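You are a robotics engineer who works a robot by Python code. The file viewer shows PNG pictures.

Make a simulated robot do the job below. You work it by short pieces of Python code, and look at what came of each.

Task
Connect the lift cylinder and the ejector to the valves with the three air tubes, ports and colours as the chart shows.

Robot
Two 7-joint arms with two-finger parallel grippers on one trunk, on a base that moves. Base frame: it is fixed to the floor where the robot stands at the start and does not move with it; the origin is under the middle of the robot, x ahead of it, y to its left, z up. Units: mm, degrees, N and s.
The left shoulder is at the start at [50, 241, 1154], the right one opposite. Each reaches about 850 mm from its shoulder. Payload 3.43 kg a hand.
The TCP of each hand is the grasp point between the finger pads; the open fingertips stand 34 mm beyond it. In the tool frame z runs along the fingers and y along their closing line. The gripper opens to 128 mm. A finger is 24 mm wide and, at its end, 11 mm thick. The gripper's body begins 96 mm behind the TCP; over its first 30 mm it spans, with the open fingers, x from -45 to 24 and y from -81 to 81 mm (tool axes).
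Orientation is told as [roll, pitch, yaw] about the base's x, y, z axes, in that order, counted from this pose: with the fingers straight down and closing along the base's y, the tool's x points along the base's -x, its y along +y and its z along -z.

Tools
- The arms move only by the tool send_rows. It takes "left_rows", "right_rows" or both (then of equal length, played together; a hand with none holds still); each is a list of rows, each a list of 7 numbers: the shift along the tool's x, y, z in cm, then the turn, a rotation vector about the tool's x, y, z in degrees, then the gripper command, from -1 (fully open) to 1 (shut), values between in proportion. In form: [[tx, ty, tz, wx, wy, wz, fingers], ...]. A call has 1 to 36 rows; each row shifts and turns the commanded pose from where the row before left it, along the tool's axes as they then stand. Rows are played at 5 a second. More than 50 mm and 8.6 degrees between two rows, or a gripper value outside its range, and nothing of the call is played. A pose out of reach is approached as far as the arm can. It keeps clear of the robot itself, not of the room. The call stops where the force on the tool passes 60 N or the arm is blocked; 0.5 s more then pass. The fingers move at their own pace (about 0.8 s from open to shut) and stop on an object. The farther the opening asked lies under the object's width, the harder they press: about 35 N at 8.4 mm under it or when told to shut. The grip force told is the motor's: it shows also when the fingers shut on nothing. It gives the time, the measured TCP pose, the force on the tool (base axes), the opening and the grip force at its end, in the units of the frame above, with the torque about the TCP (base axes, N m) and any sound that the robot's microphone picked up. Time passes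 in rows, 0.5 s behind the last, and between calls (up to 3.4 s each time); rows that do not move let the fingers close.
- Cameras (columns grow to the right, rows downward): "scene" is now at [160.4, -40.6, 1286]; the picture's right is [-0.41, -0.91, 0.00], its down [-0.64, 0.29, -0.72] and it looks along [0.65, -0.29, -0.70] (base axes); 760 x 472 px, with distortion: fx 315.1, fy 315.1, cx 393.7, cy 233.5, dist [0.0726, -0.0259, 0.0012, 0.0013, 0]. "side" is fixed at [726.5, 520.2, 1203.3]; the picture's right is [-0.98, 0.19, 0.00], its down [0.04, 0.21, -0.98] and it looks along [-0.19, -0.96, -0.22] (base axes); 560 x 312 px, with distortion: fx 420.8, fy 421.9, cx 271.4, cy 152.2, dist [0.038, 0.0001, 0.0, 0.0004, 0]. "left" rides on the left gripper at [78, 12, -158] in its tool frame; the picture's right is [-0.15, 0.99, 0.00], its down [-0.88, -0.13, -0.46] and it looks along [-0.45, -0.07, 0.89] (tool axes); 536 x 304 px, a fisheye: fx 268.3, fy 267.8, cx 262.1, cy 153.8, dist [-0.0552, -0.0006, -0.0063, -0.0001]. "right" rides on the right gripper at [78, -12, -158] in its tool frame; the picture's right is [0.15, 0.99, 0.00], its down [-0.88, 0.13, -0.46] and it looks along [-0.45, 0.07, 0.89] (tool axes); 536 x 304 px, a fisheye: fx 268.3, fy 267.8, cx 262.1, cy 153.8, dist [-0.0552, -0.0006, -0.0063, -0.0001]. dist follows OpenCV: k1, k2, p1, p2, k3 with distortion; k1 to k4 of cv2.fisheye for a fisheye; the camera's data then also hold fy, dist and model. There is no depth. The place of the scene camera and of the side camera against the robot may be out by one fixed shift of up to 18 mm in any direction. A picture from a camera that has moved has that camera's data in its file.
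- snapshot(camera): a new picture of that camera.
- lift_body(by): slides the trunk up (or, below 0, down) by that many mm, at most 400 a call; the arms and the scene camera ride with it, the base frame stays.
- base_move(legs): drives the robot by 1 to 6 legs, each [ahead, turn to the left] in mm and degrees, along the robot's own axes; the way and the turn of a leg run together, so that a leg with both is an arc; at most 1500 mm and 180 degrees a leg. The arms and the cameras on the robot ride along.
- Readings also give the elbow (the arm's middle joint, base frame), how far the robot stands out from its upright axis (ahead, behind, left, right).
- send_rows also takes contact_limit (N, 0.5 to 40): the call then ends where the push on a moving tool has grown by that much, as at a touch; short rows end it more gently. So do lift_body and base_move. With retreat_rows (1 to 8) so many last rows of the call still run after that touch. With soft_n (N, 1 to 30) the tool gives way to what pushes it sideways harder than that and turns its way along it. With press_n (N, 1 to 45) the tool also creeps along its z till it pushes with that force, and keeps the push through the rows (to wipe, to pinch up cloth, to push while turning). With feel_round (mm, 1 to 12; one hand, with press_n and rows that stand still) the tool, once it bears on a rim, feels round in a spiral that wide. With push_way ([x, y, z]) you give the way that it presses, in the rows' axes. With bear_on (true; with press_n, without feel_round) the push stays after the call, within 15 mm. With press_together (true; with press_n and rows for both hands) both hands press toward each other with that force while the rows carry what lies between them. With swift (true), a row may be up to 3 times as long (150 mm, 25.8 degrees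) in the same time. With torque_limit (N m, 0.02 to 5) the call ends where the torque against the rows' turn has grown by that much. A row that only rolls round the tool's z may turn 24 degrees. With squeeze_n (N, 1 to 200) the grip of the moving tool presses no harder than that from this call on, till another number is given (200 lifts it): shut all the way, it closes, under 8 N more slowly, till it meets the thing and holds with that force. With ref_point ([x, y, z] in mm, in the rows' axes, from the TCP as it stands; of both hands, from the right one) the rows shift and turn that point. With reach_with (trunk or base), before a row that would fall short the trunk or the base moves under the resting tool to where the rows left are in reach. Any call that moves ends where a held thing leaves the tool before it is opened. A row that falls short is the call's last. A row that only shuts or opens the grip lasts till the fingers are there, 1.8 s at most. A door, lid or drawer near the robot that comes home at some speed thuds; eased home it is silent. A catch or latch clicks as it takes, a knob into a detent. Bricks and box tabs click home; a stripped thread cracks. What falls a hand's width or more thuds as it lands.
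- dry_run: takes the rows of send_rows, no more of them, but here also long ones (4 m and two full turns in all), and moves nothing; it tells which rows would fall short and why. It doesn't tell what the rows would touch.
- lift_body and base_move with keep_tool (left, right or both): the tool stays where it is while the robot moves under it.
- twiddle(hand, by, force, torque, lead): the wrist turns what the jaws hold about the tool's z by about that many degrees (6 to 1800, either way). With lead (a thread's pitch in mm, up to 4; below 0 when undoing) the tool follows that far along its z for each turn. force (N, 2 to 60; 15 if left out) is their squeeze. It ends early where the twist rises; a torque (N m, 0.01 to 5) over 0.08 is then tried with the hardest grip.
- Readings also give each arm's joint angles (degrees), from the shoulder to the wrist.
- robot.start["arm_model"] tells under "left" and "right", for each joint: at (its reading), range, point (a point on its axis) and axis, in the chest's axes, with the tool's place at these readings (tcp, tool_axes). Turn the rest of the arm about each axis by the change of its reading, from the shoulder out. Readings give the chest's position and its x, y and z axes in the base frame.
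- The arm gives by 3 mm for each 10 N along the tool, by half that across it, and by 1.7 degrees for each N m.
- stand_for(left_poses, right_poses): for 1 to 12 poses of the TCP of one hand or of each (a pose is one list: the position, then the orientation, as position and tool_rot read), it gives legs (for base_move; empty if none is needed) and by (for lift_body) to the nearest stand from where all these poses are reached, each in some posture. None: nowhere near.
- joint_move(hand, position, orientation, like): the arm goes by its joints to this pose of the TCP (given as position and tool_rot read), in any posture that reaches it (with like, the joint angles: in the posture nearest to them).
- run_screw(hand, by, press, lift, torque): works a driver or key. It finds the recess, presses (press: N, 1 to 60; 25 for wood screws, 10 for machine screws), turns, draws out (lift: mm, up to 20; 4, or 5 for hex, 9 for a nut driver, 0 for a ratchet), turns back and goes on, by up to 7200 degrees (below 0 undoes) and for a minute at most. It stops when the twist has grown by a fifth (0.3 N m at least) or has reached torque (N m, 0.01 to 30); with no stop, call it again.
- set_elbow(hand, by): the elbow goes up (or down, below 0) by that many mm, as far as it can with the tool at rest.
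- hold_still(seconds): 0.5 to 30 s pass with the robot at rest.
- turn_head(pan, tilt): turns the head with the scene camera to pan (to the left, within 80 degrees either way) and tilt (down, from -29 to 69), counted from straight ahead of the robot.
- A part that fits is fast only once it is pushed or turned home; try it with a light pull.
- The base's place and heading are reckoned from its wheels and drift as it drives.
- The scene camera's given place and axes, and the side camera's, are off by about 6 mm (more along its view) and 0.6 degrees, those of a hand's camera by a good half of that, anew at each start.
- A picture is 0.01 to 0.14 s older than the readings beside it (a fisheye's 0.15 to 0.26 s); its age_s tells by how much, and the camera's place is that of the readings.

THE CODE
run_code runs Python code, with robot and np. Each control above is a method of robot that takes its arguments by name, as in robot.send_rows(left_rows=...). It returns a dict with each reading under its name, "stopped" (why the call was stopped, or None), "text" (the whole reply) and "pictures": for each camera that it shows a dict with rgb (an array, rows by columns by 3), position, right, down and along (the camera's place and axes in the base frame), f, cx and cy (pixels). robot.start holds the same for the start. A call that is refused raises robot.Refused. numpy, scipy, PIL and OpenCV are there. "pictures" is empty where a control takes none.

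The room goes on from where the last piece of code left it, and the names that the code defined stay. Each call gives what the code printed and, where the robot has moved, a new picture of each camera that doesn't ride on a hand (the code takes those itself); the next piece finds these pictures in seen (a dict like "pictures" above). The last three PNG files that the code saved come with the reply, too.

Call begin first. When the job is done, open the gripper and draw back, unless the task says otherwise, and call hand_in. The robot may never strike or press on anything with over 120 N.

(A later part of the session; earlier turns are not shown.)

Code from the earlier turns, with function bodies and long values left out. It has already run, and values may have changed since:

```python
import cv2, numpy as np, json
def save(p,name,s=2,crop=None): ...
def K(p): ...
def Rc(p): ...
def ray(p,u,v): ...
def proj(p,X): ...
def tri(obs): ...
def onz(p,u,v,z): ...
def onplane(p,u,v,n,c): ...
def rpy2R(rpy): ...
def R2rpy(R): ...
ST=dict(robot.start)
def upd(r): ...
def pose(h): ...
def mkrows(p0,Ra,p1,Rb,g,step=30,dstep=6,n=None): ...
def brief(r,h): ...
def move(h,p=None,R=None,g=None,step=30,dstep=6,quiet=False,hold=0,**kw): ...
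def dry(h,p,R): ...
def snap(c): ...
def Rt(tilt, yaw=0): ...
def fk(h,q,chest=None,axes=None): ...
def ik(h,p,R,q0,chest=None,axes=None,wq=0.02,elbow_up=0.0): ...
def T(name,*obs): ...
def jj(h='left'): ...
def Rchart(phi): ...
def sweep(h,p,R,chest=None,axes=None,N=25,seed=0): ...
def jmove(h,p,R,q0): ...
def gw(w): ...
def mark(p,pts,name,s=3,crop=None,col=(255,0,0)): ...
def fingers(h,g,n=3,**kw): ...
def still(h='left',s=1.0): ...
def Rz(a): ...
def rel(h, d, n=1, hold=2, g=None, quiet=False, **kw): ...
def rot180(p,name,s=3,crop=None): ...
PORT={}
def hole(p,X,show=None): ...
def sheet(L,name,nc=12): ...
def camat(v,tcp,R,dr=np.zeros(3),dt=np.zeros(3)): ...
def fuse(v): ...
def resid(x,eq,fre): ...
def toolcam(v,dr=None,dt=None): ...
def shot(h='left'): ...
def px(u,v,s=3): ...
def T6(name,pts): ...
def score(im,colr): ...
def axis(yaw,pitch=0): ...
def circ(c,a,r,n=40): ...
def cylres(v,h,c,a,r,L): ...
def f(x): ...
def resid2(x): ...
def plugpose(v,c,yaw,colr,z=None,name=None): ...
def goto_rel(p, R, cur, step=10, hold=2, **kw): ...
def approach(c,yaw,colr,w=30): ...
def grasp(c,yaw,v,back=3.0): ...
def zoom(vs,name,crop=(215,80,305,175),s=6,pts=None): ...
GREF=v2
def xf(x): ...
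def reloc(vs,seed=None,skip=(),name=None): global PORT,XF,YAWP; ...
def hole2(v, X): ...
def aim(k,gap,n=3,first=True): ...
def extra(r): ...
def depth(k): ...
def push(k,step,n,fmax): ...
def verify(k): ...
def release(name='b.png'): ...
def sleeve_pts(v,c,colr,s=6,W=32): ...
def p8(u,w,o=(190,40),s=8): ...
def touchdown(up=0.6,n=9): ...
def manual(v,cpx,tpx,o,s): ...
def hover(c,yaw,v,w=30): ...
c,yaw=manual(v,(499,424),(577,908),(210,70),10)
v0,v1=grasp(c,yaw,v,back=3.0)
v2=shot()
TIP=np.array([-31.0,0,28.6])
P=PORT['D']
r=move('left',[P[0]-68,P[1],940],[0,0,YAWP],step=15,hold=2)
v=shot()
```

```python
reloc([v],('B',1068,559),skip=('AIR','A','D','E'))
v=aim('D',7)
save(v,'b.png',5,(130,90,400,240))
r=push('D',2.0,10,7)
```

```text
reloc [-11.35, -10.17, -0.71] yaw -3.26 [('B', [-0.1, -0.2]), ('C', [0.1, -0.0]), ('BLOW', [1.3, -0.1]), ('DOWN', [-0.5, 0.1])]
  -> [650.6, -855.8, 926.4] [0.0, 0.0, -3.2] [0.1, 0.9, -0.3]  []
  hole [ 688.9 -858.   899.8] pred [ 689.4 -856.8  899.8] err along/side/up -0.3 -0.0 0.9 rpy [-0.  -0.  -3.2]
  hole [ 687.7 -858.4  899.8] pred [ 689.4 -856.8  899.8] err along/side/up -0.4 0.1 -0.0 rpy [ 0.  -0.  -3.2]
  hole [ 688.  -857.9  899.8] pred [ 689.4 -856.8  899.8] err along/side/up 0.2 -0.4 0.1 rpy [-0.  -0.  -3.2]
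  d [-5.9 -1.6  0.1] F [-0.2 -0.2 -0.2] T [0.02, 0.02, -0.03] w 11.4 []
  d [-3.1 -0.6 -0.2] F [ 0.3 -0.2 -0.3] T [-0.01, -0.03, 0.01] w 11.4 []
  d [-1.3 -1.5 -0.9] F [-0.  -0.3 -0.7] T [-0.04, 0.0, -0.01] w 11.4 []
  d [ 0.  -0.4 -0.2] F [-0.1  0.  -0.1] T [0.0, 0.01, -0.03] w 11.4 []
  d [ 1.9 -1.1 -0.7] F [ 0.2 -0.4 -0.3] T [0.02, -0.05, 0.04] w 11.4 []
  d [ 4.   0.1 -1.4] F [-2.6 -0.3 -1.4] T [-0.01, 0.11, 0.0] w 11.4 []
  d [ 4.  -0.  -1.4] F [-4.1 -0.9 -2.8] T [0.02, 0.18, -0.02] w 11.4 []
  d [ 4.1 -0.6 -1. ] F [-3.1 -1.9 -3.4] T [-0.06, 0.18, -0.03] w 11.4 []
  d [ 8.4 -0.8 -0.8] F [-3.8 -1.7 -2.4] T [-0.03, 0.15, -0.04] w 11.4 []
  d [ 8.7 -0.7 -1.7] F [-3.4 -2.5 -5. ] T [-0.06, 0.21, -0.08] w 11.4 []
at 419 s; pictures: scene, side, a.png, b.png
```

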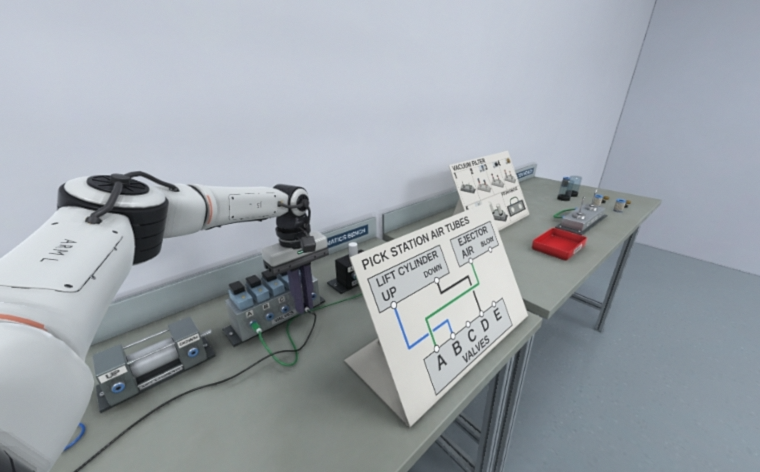

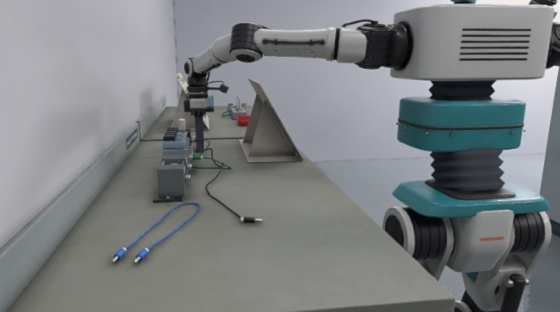

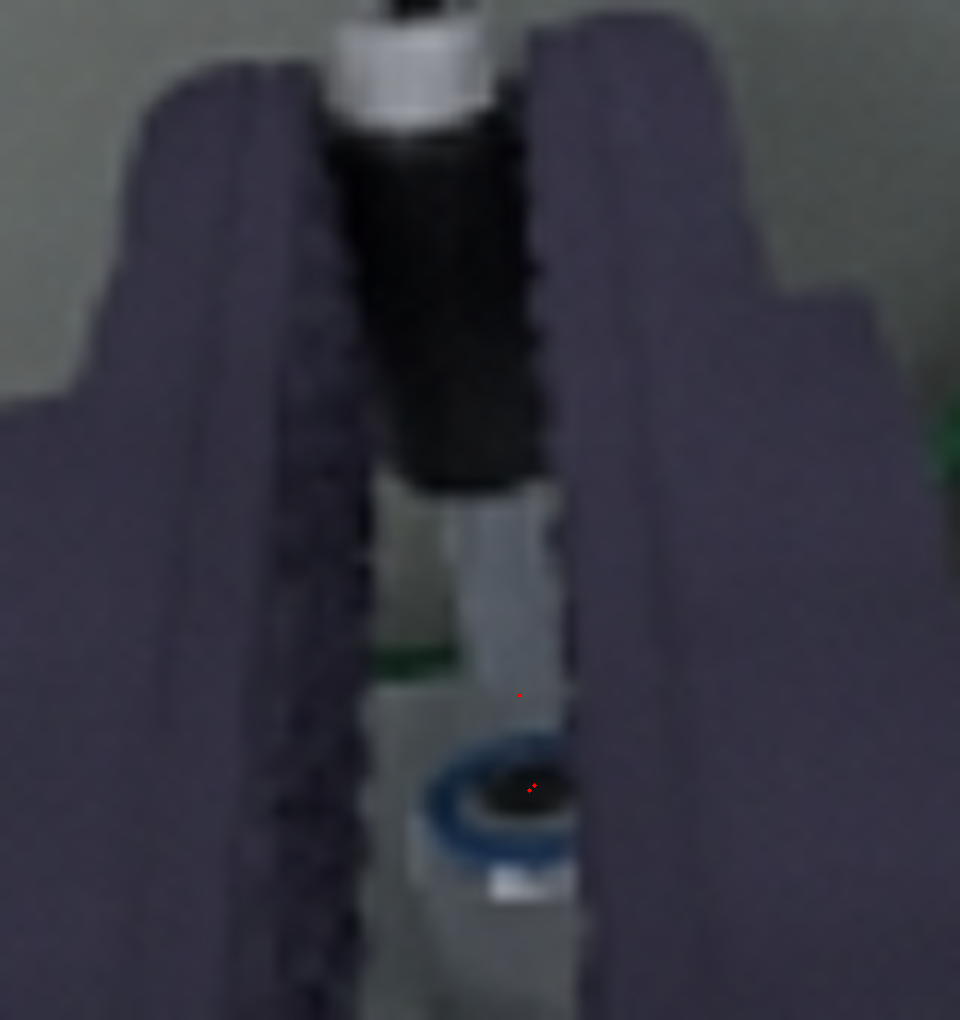

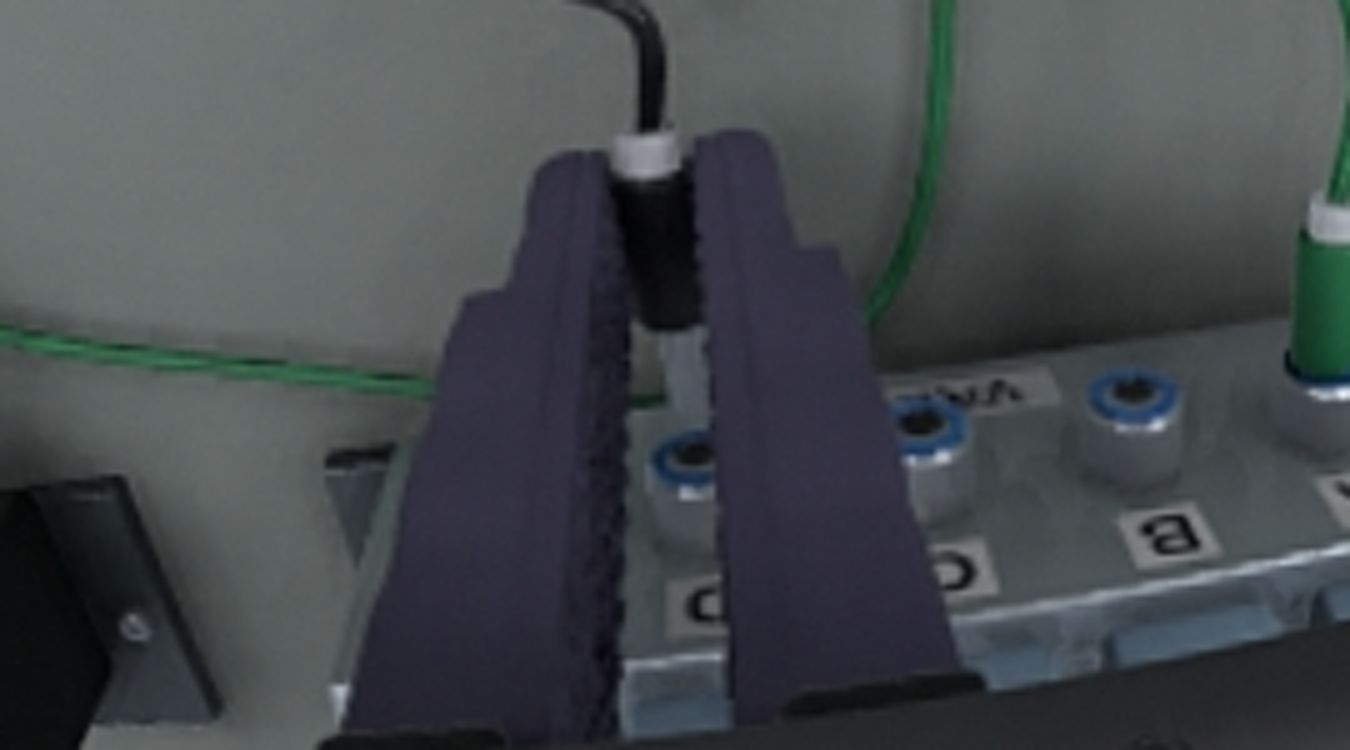

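```python
def push(k,step,n,fmax):
    a=axis(YAWP);s_=np.cross([0,0,1],a)
    for i in range(n):
        F=np.array(ST['left_mean force']);adj=np.zeros(3)
        if abs(F[2])>1.2: adj[2]=np.clip(F[2]/3.3*0.6,-0.9,0.9)
        if abs(F@s_)>1.2: adj+=s_*np.clip(F@s_/4*0.6,-0.5,0.5)
        r=rel('left',a*step+adj,hold=3,quiet=True);F=np.array(r['left_mean force'])
        print('  d',depth(k),'F',np.array([F@a,F@s_,F[2]]),'T',r['left_ft_torque'],'w',r['left_grip_width'],extra(r))
        if np.linalg.norm(F)>fmax or r['stopped'] or extra(r): break
    return r
r=push('D',0.0,1,22)
r=push('D',1.2,16,22)
if any('snap' in l for l in extra(r)):
    verify('D');v=release()
else:
    v=shot();save(v,'a.png',12,(225,115,305,200))
```

```text
d [ 9.9 -2.5 -0. ] F [-3.7 -1.4 -2.6] T [0.0, 0.17, -0.03] w 11.4 []
  d [10.4 -2.6  0.1] F [-4.7  0.3 -0.4] T [0.02, 0.15, 0.0] w 11.4 []
  d [10.7 -0.8 -0.9] F [-6.1 -0.3 -0.9] T [0.0, 0.2, 0.01] w 11.4 []
  d [11.1 -0.9 -0.9] F [-7.4  0.4 -1. ] T [0.03, 0.2, -0.04] w 11.4 []
  d [11.7 -1.3 -2.1] F [-9.1  1.3 -1.1] T [0.05, 0.32, 0.06] w 11.4 []
  d [12.1 -1.2 -2.1] F [-10.2   1.3  -0.1] T [0.06, 0.27, -0.01] w 11.4 []
  d [12.3 -2.4 -1.4] F [-12.    1.5   0.7] T [0.05, 0.29, 0.02] w 11.4 []
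  d [12.6 -2.4 -1.3] F [-13.1   0.5  -1.9] T [0.04, 0.42, 0.04] w 11.4 []
  d [12.6 -2.4 -1.4] F [-13.7   0.8   0.1] T [0.01, 0.41, -0.01] w 11.4 []
  d [16.1 -1.8 -1.6] F [-10.5  -0.    0.2] T [-0.01, 0.28, 0.05] w 11.4 ['heard: snap']
  d [16.5 -1.6 -1.7] F [-13.    0.8   0.7] T [0.05, 0.31, 0.04] w 11.4 []
  d [16.6 -1.7 -1.9] F [-14.7   0.2  -0.1] T [0.06, 0.32, -0.04] w 11.4 []
  d [16.7 -1.8 -2. ] F [-16.1   1.8  -0. ] T [0.07, 0.38, 0.02] w 11.4 []
  d [16.6 -1.7 -2. ] F [-17.1   1.2  -0.4] T [0.02, 0.46, 0.06] w 11.4 []
 pull
  d [16.7 -1.7 -1.9] Fa -14.2 []
  d [16.7 -1.7 -1.9] Fa -11.5 []
  d [16.6 -1.6 -1.9] Fa -7.4 []
  d [16.7 -1.7 -1.9] Fa -4.6 []
  d [16.7 -1.7 -1.8] Fa -0.1 []
  d [17.2 -1.2 -1.4] Fa 1.7 []
  d [17.3 -1.1 -1.4] Fa 2.3 []
  d [17.3 -1.1 -1.3] Fa 5.0 []
  d [17.1 -1.1 -1.3] Fa 7.7 []
  rest [17.2 -1.1 -1.3] [-0.44, -2.78, 1.84]
left t 442.5 pos [675.6, -855.9, 925.3] rot [0.1, 0.2, -3.4] F [0.2, -0.2, -0.9] T [0.01, -0.01, 0.02] w 20.6 gf 0.1 stop None
    left joints allow a turn about the tool's z of: [50.0, -290.0]
   [676.3, -856.1, 951.6] [0.0, 0.2, -3.4] F [0.1, -0.2, -0.3] T [0.04, -0.06, -0.02] w 20.6  []
   [660.0, -854.8, 971.6] [0.0, 0.2, -3.4] F [-0.3, 0.1, -0.4] T [0.01, -0.01, 0.0] w 60.7  []
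at 445 s; pictures: scene, side, b.png
```

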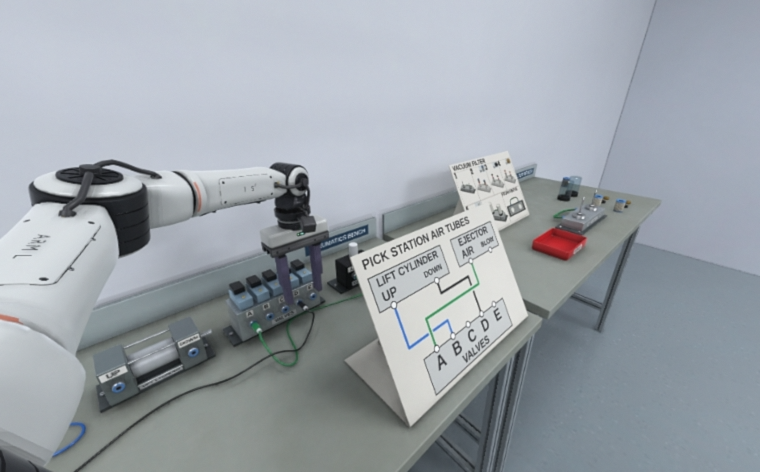

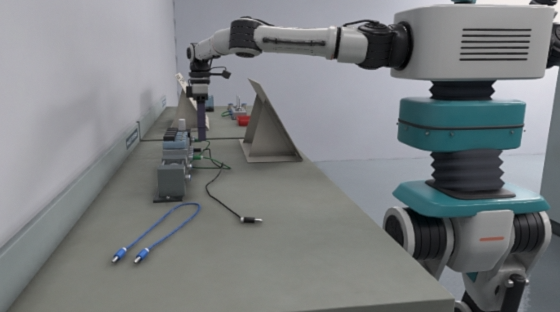

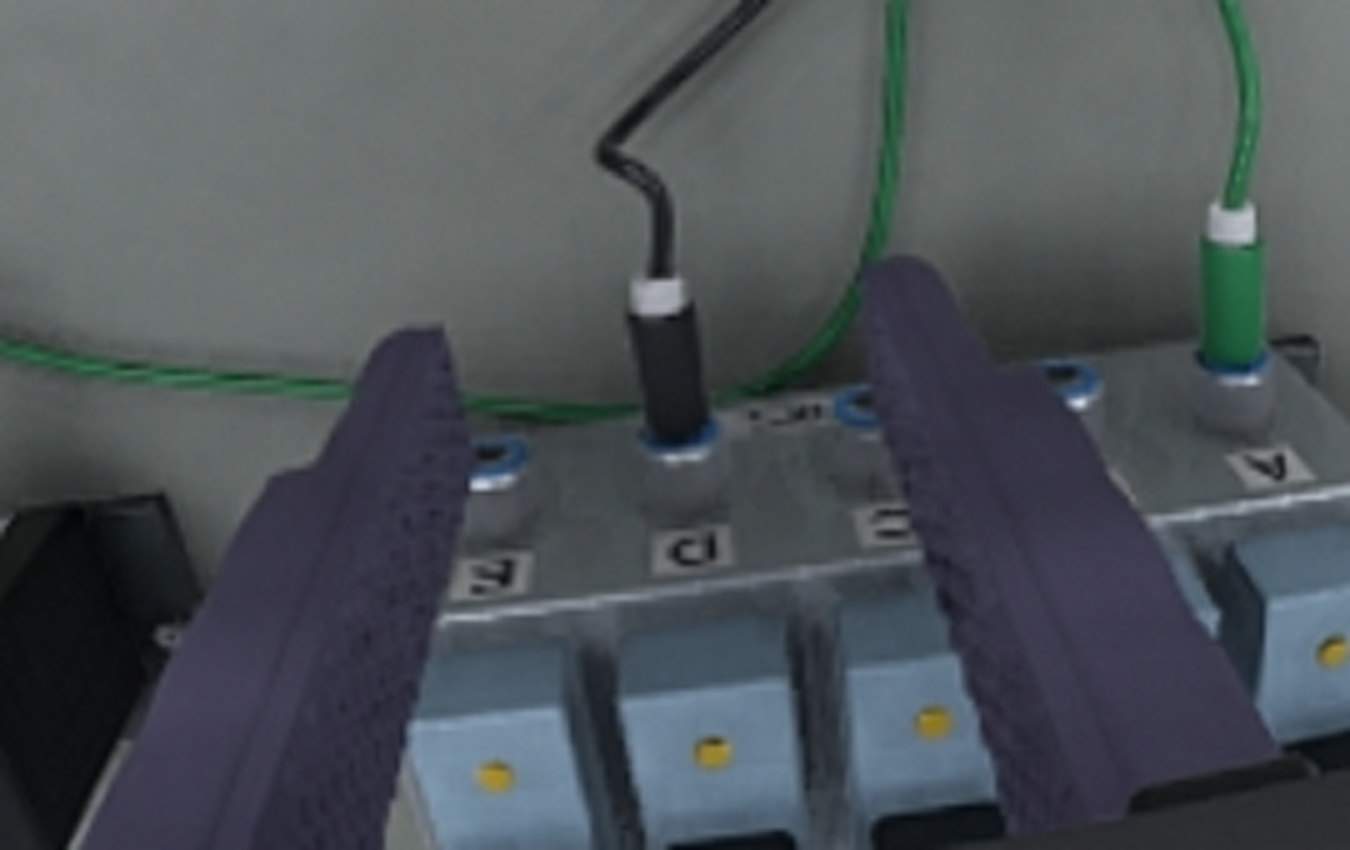

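```python
r=move('left',[620,-780,1030],[0,0,30],quiet=True);jj()
r=move('left',[590,-700,1030],[0,0,90],quiet=True);jj()
r=upd(robot.base_move(legs=[[-225,0]]));brief(r,'left');jj()
r=move('left',[590,-345,950],[0,0,165],g=gw(80),hold=2);jj()
v=shot();save(v,'b.png',8,(170,40,330,170))
```

```text
q [119.4, 92.4, -110.3, 85.4, -92.1, 98.7, -64.1] elbow [576.9, -483.5, 1219.4] chest [26.2, -404.8, 1223.3] base [23.3, -403.4, -92.4]
   q [120.9, 107.9, -104.8, 104.5, -95.3, 106.8, -0.3] elbow [567.9, -412.4, 1181.9] chest [26.9, -404.4, 1225.3] base [23.3, -403.4, -92.4]
left t 451.0 pos [601.4, -474.8, 1029.3] rot [0.1, -0.2, 90.1] F [0.1, 0.2, 0.6] T [-0.01, 0.02, -0.01] w 60.7 gf 0.0 stop None
   q [120.9, 107.8, -104.8, 104.4, -95.2, 106.8, -0.4] elbow [577.6, -190.6, 1182.5] chest [36.7, -177.5, 1225.9] base [35.5, -180.5, -92.5]
left t 454.1 pos [590.6, -343.7, 950.4] rot [0.0, 0.0, 164.9] F [0.4, -0.1, -0.5] T [0.01, -0.04, -0.01] w 80.0 gf 0.0 stop None
    left joints allow a turn about the tool's z of: [230.0, -110.0]
   q [105.0, 134.5, -101.9, 121.2, -99.4, 94.4, 64.6] elbow [515.5, -53.1, 1168.1] chest [38.1, -177.9, 1223.7] base [38.2, -178.3, -92.5]
at 454 s; pictures: scene, side, b.png
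```

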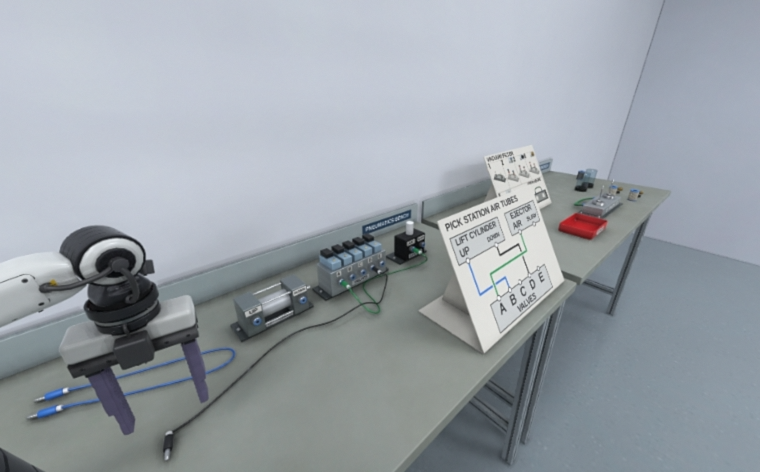

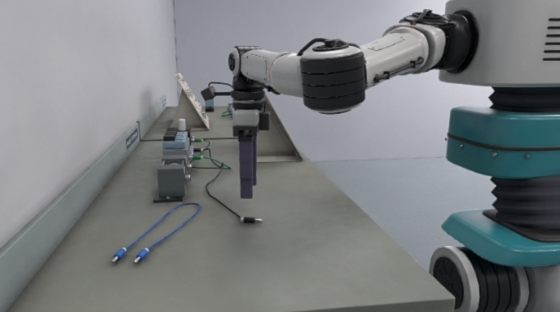

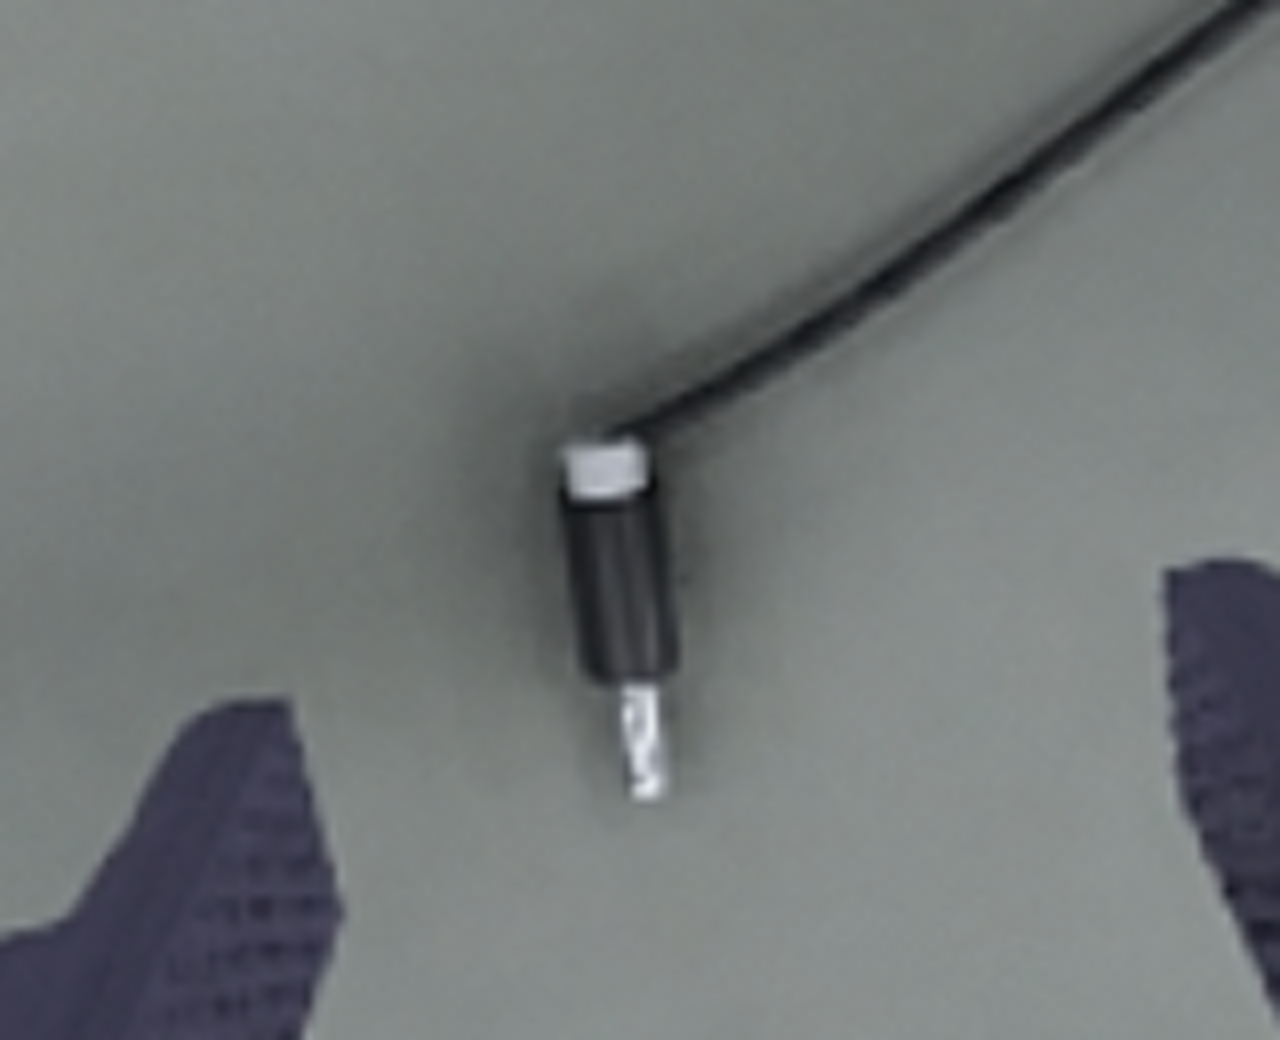

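```python
c,yaw=manual(v,(605,469),(648,801),(170,40),8)
v=hover(c,yaw,v,w=32)
```

```text
plug [ 592.9 -329.3  856.1] yaw 161.9 len 43.6
  -> [596.2, -331.9, 904.3] [-0.2, -0.1, 162.2] [-0.3, 0.1, 0.6]  []
at 456 s; pictures: scene, side, a.png
```

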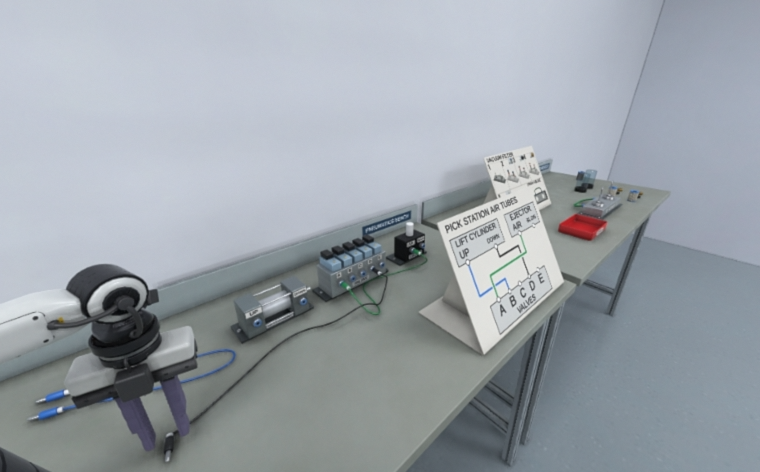

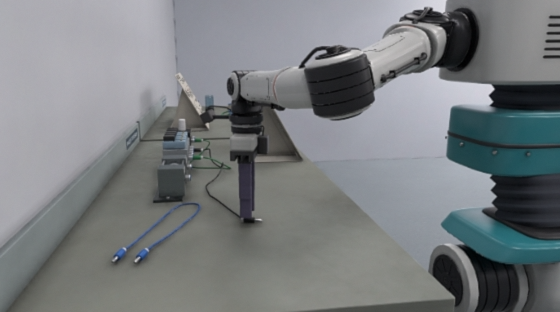

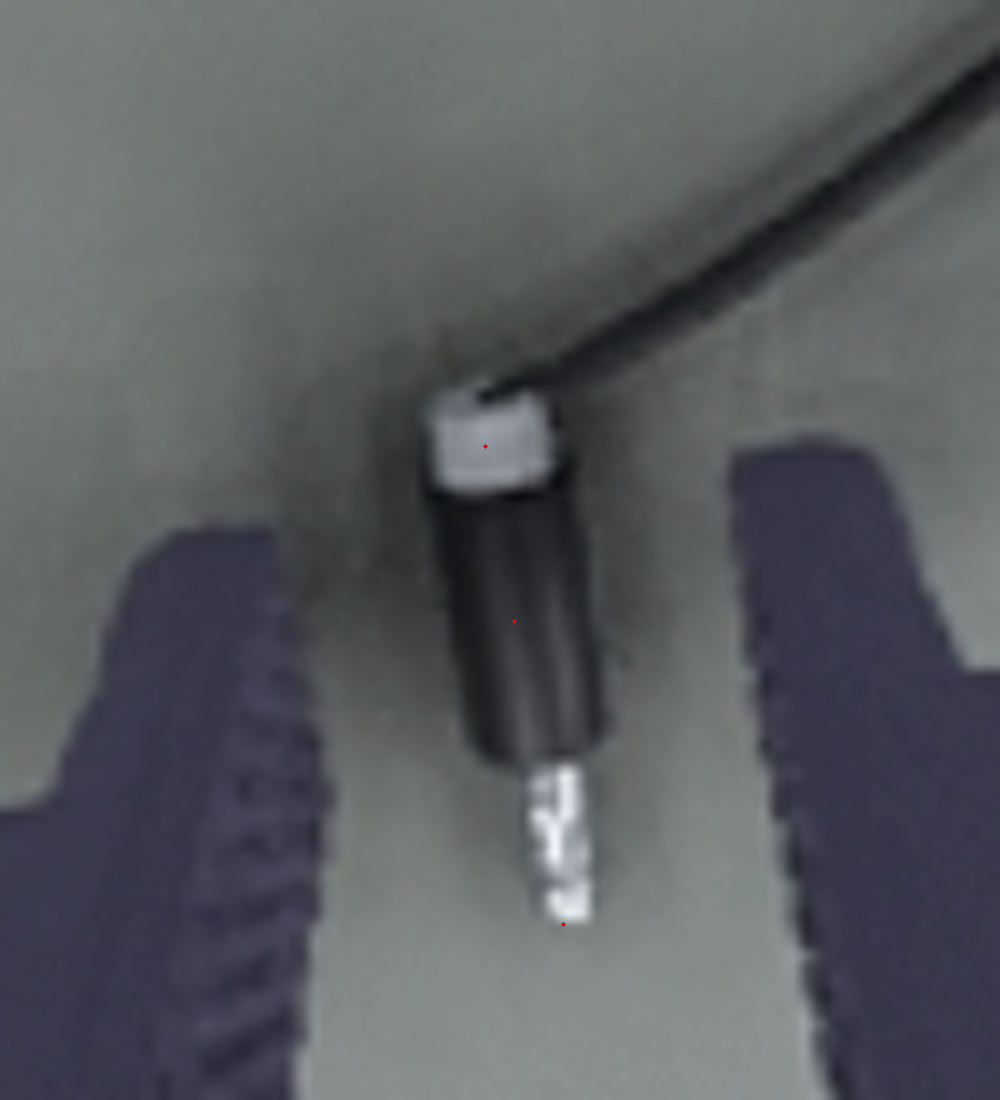

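```python
c,yaw=manual(v,(490,442),(568,923),(210,70),10)
v0,v1=grasp(c,yaw,v,back=3.0)
r=rel('left',[0,0,30],n=3);v2=shot();HREF=v2
zoom([GREF,v0,v2],'b.png',pts=[TIP])
r=move('left',[630,-370,960],[0,0,90],step=15,quiet=True)
r=move('left',[680,-420,1000],[0,0,40],step=15,quiet=True)
r=move('left',[670,-560,1000],[0,0,10],step=15,quiet=True)
P=PORT['DOWN']
r=move('left',[P[0]-62,P[1],970],[0,0,YAWP],step=15,quiet=True)
r=move('left',[P[0]-62,P[1],937],[0,0,YAWP],step=15,hold=2);jj()
v=shot();mark(v,list(PORT.values()),'a.png',3)
```

```text
plug [ 593.3 -329.9  856.1] yaw 161.9 len 43.5
  -> [595.4, -332.3, 887.2] [-0.2, -0.1, 161.5] [0.2, 0.0, -0.2]  []
touch [595.4, -331.7, 883.2] [-0.17, 0.41, 2.03]
   [595.0, -331.9, 885.2] [-0.2, -0.1, 161.5] F [-0.3, -0.3, 0.3] T [-0.02, 0.02, -0.03] w 32.2  []
left t 464.0 pos [595.0, -331.9, 885.2] rot [-0.2, -0.1, 161.5] F [0.1, 0.5, 0.0] T [-0.01, 0.03, 0.01] w 18.2 gf 0.0 stop None
    left joints allow a turn about the tool's z of: [230.0, -120.0]
left t 465.4 pos [595.0, -331.8, 885.2] rot [-0.2, -0.1, 161.5] F [0.4, -0.2, 0.2] T [0.0, 0.01, -0.03] w 11.7 gf 35.0 stop None
    left joints allow a turn about the tool's z of: [230.0, -120.0]
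   [595.3, -330.6, 914.8] [-0.2, -0.2, 161.5] F [0.3, 0.5, -0.3] T [-0.01, 0.0, 0.02] w 11.7  []
left t 477.0 pos [640.1, -637.1, 935.7] rot [-0.2, 0.4, -3.3] F [-0.2, 0.7, -1.7] T [-0.03, 0.02, 0.01] w 11.7 gf 34.4 stop None
    left joints allow a turn about the tool's z of: [60.0, -270.0]
   q [83.6, 75.3, -92.1, 62.3, -87.3, 81.8, -104.0] elbow [567.7, -346.5, 1215.0] chest [35.6, -177.6, 1224.4] base [38.2, -178.3, -92.5]
at 477 s; pictures: scene, side, b.png, a.png
```

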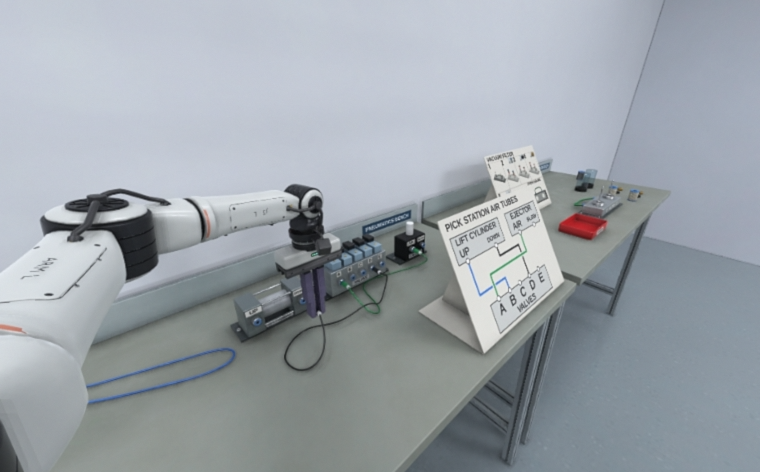

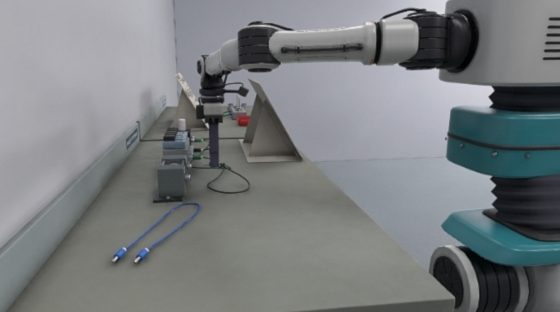

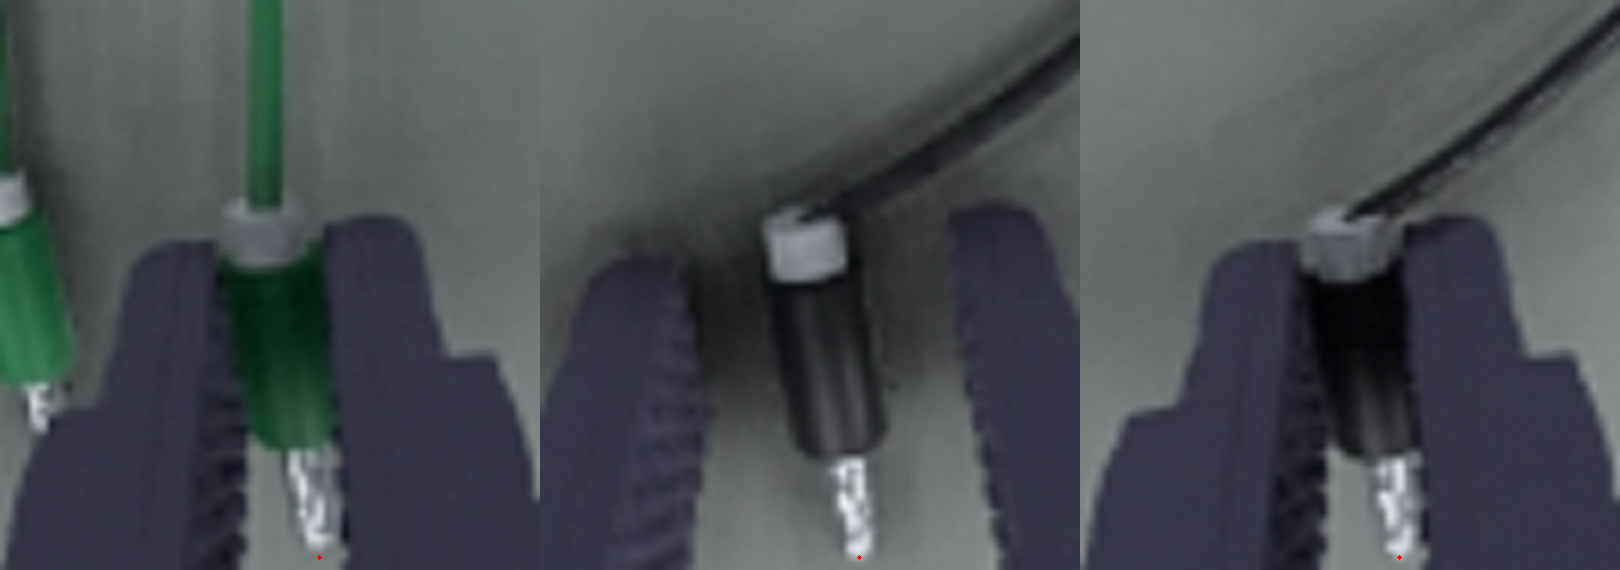

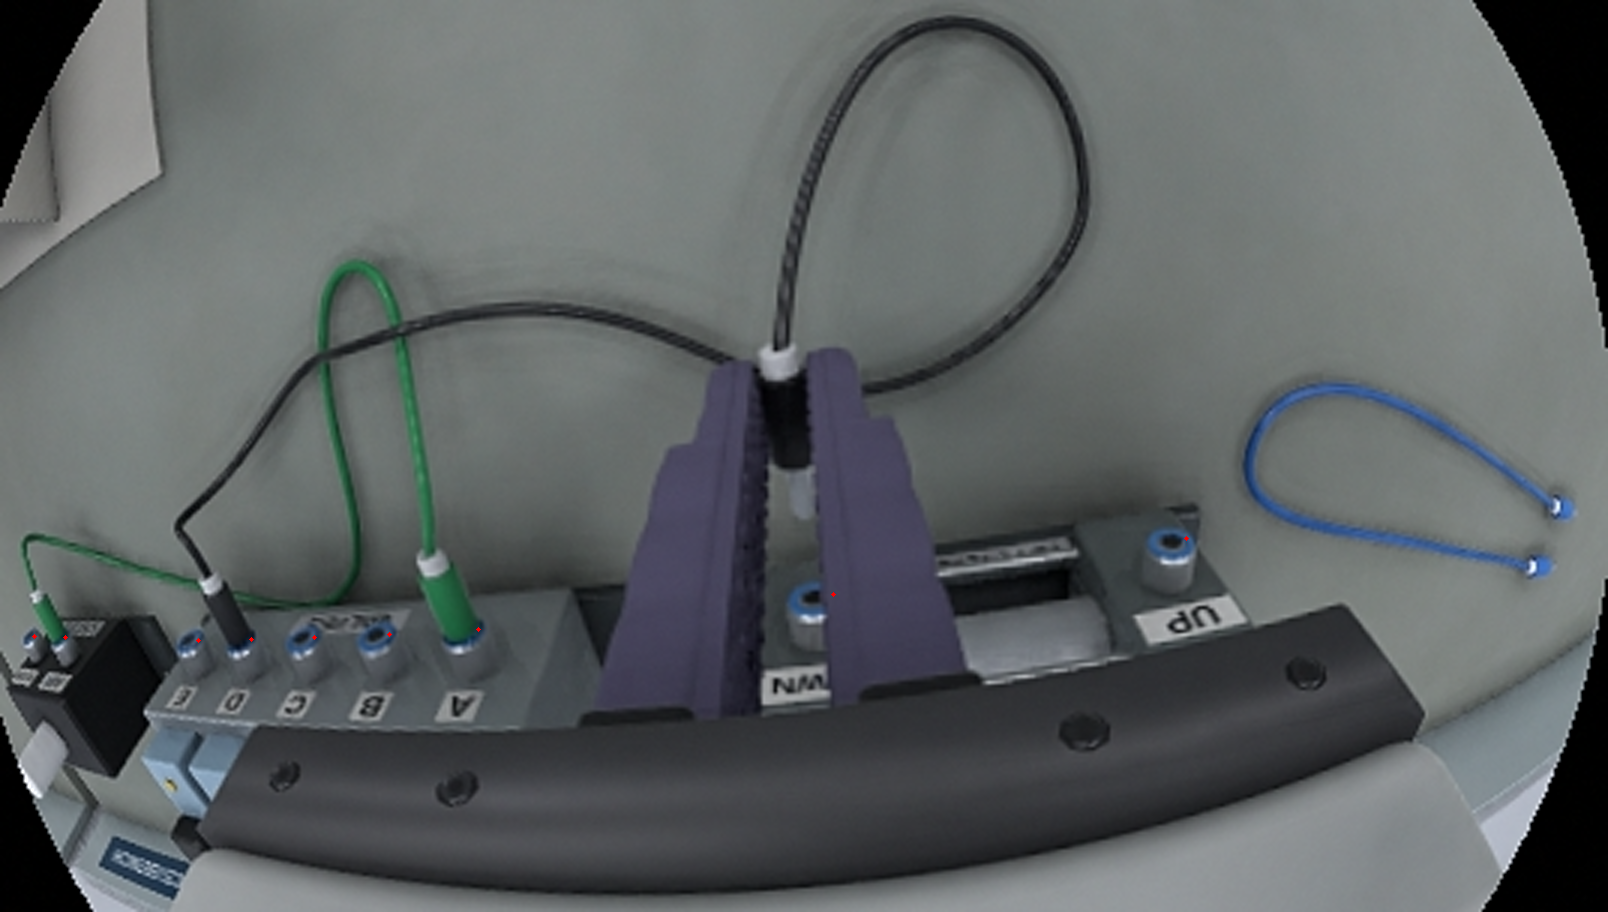

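```python
TIP=np.array([-31.0,0,28.4])
reloc([v],('UP',1170,541),skip=('AIR','A','D','DOWN','BLOW'))
v=aim('DOWN',7)
r=push('DOWN',2.0,9,7)
if depth('DOWN')[0]>5:
    r=push('DOWN',1.2,18,22)
    if any('snap' in l for l in extra(r)):
        verify('DOWN');v=release()
```

```text
reloc [-11.86, -16.35, -0.74] yaw -3.29 [('B', [0.0, -0.1]), ('C', [0.3, -0.0]), ('E', [0.4, -0.2]), ('UP', [-0.8, -0.0])]
  -> [662.4, -639.0, 928.6] [-0.1, -0.4, -3.4] [-1.1, -0.2, 1.2]  []
  hole [ 700.7 -641.8  899.8] pred [ 701.5 -642.7  899.8] err along/side/up -0.3 -0.5 -0.6 rpy [-0.1 -0.4 -3.4]
  hole [ 700.6 -642.   899.8] pred [ 701.5 -642.7  899.8] err along/side/up -0.4 -0.7 -0.4 rpy [-0.2 -0.3 -3.4]
  hole [ 701.2 -643.8  899.8] pred [ 701.5 -642.7  899.8] err along/side/up 0.5 -0.1 -0.0 rpy [-0.1 -0.4 -3.5]
  d [-4.9 -1.1 -1.6] F [ 0.1 -0.2 -0.4] T [0.03, -0.03, 0.02] w 11.7 []
  d [-3.2  0.8  0.2] F [-0.2 -0.1 -0.1] T [0.0, 0.02, 0.0] w 11.7 []
  d [-2.4 -1.7 -0. ] F [ 0.1 -0.3 -0. ] T [-0.01, 0.03, 0.0] w 11.7 []
  d [ 0.3 -0.6 -0.7] F [ 0.5 -0.2  0.1] T [-0.01, -0.02, -0.01] w 11.7 []
  d [ 1.2 -2.1 -0.1] F [-0.6  0.4  0.2] T [0.01, -0.02, 0.01] w 11.7 []
  d [3.  0.  0.9] F [-2.3  2.1  1.8] T [0.03, 0.02, 0.1] w 11.7 []
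  d [5.2 0.2 0.2] F [-3.1  1.9 -0. ] T [0.06, 0.07, 0.04] w 11.7 []
  d [6.1 0.3 1.1] F [-5.1  2.1 -0.1] T [0.03, 0.13, 0.05] w 11.7 []
  d [8.  0.4 0.8] F [-3.1  0.5 -0.2] T [-0.03, 0.11, 0.04] w 11.7 []
  d [ 9.2 -0.3  1.8] F [-3.7  0.7 -0.6] T [0.01, 0.11, 0.03] w 11.7 []
  d [ 9.6 -0.2  1.9] F [-5.   1.1 -0.3] T [0.04, 0.13, 0.0] w 11.7 []
  d [ 9.7 -0.3  1.8] F [-5.5  0.9  1.3] T [0.05, 0.1, 0.06] w 11.7 []
  d [10.7 -1.1  0.6] F [-7.2  1.5  0.6] T [0.04, 0.16, 0.09] w 11.7 []
  d [10.8 -1.1  0.6] F [-7.9  1.1  0.9] T [0.01, 0.2, 0.01] w 11.7 []
  d [10.1 -0.7 -0. ] F [-9.5  2.1 -0.6] T [0.08, 0.25, 0.02] w 11.7 []
  d [10.2 -0.7 -0.1] F [-10.1   1.5  -1. ] T [0.11, 0.31, 0.0] w 11.7 []
  d [11.3 -0.9  0.1] F [-11.9   1.7  -1.2] T [0.06, 0.32, 0.06] w 11.7 []
  d [11.6 -0.9  0.1] F [-13.5   1.3   0.3] T [0.05, 0.35, 0.09] w 11.7 []
  d [15.7  0.1  0.4] F [-10.    0.4   0.5] T [0.05, 0.25, -0.03] w 11.7 ['heard: snap']
  d [15.9  0.   0.4] F [-11.2   0.8   0.6] T [0.06, 0.28, 0.04] w 11.7 []
  d [16.   0.2  0.4] F [-13.4   2.2   0.3] T [0.07, 0.35, 0.05] w 11.7 []
  d [16.   0.1  0.4] F [-14.6   1.6   0.1] T [0.1, 0.36, 0.05] w 11.7 []
  d [15.9  0.2  0.4] F [-15.    1.    0.1] T [0.03, 0.36, 0.06] w 11.7 []
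 pull
  d [16.   0.2  0.4] Fa -11.5 []
  d [16.   0.2  0.4] Fa -9.2 []
  d [15.9  0.1  0.3] Fa -5.2 []
  d [15.9  0.3  0.5] Fa -1.7 []
  d [16.   0.3  0.5] Fa -0.9 []
  d [16.   0.1  0.5] Fa 0.6 []
  d [16.   0.1  0.6] Fa 1.0 []
  d [16.   0.2  0.5] Fa 3.8 []
  d [15.9  0.8  0.8] Fa 5.8 []
  d [15.8  0.7  0.9] Fa 6.8 []
  rest [15.8  0.7  0.9] [-1.32, -2.65, -0.74]
left t 513.5 pos [686.5, -639.7, 929.3] rot [0.0, -0.1, -3.3] F [-1.2, 0.4, 0.6] T [0.02, 0.03, 0.01] w 19.7 gf 0.1 stop None
    left joints allow a turn about the tool's z of: [50.0, -280.0]
   [687.1, -640.4, 953.6] [0.0, -0.2, -3.3] F [-0.6, -0.5, 0.5] T [-0.01, -0.01, -0.03] w 19.7  []
   [671.5, -639.1, 973.8] [0.0, -0.2, -3.3] F [0.6, 0.5, 0.5] T [-0.02, 0.03, -0.01] w 59.5  []
at 516 s; pictures: scene, side, a.png, b.png
```

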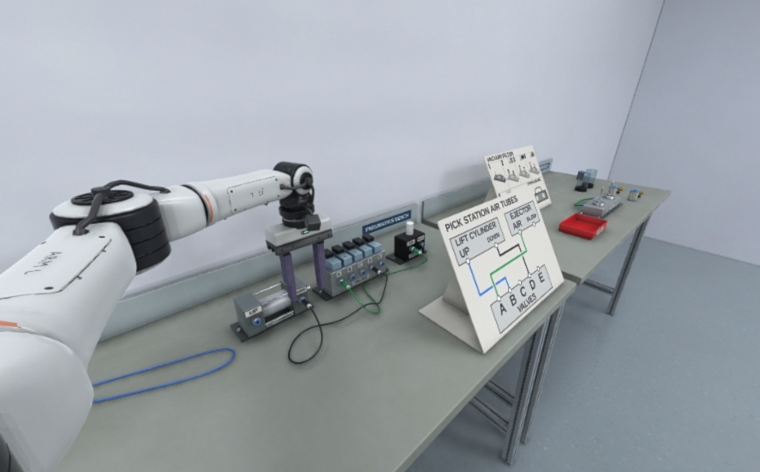

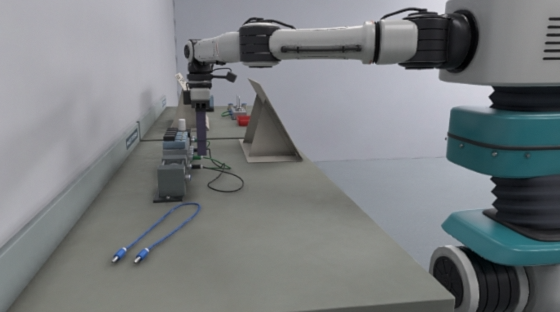

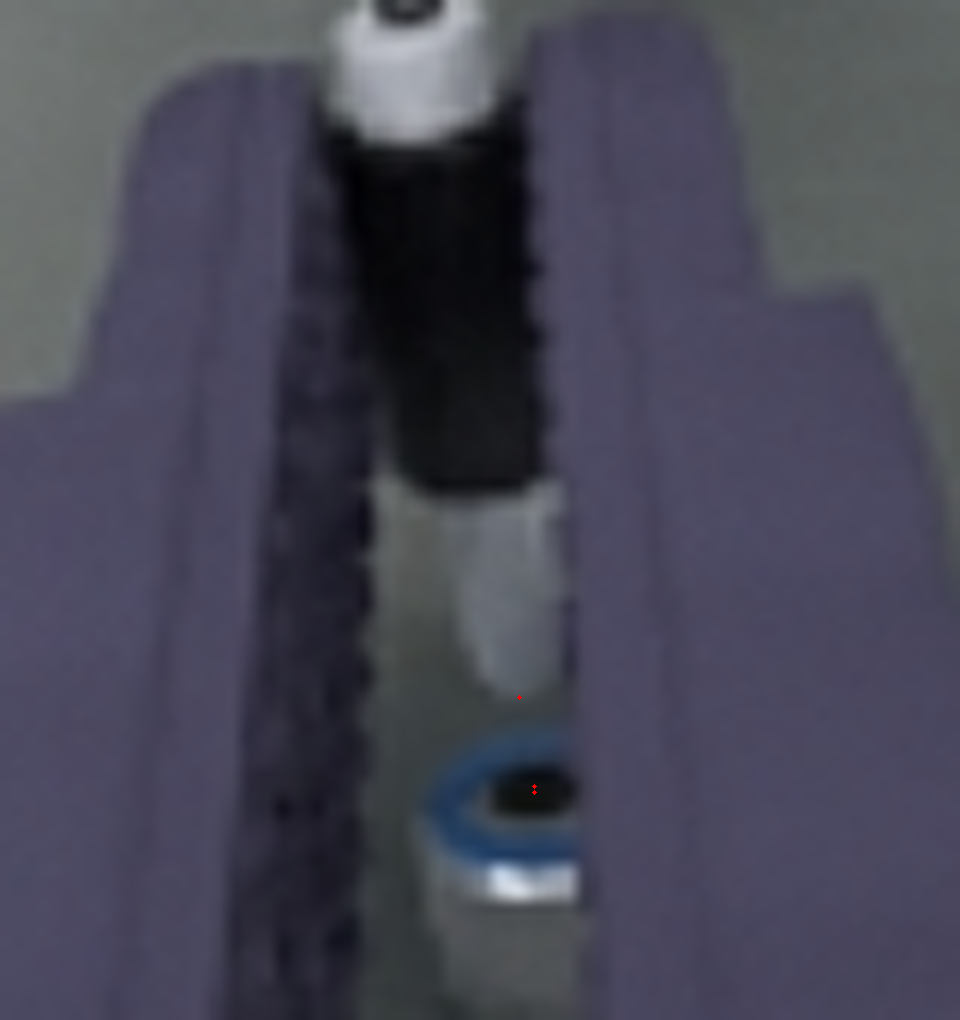

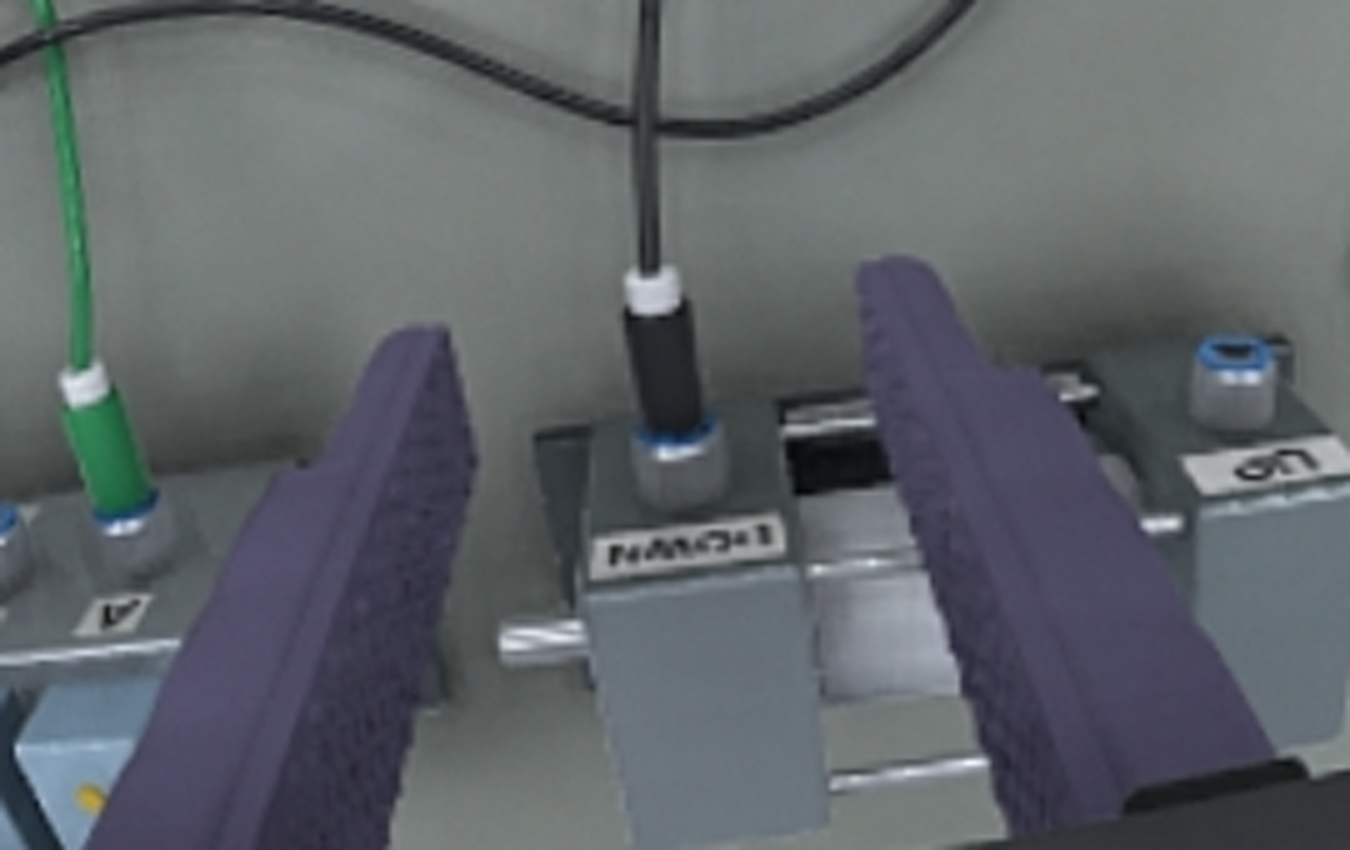

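```python
r=move('left',[680,-500,1020],[0,0,30],quiet=True);jj()
dry('left',[820,-230,950],[0,0,70])
r=move('left',[820,-230,950],[0,0,70],g=gw(70),hold=2);jj()
v=shot();save(v,'a.png',3);save(v,'b.png',8,(170,60,330,190))
```

```text
q [89.8, 100.2, -83.6, 83.3, -90.8, 95.8, -74.4] elbow [585.8, -213.6, 1221.3] chest [37.2, -177.0, 1220.5] base [38.2, -178.3, -92.5]
every row is in reach
left t 520.2 pos [819.2, -229.3, 952.3] rot [-0.1, -0.2, 69.7] F [-0.4, -0.5, 0.0] T [0.02, 0.04, 0.05] w 69.2 gf 0.1 stop None
    left joints allow a turn about the tool's z of: [90.0, -250.0]
   q [88.8, 123.7, -95.1, 62.0, -86.7, 84.9, -79.7] elbow [550.5, -92.5, 1214.7] chest [36.8, -176.6, 1213.1] base [38.2, -178.3, -92.5]
at 520 s; pictures: scene, side, a.png, b.png
```

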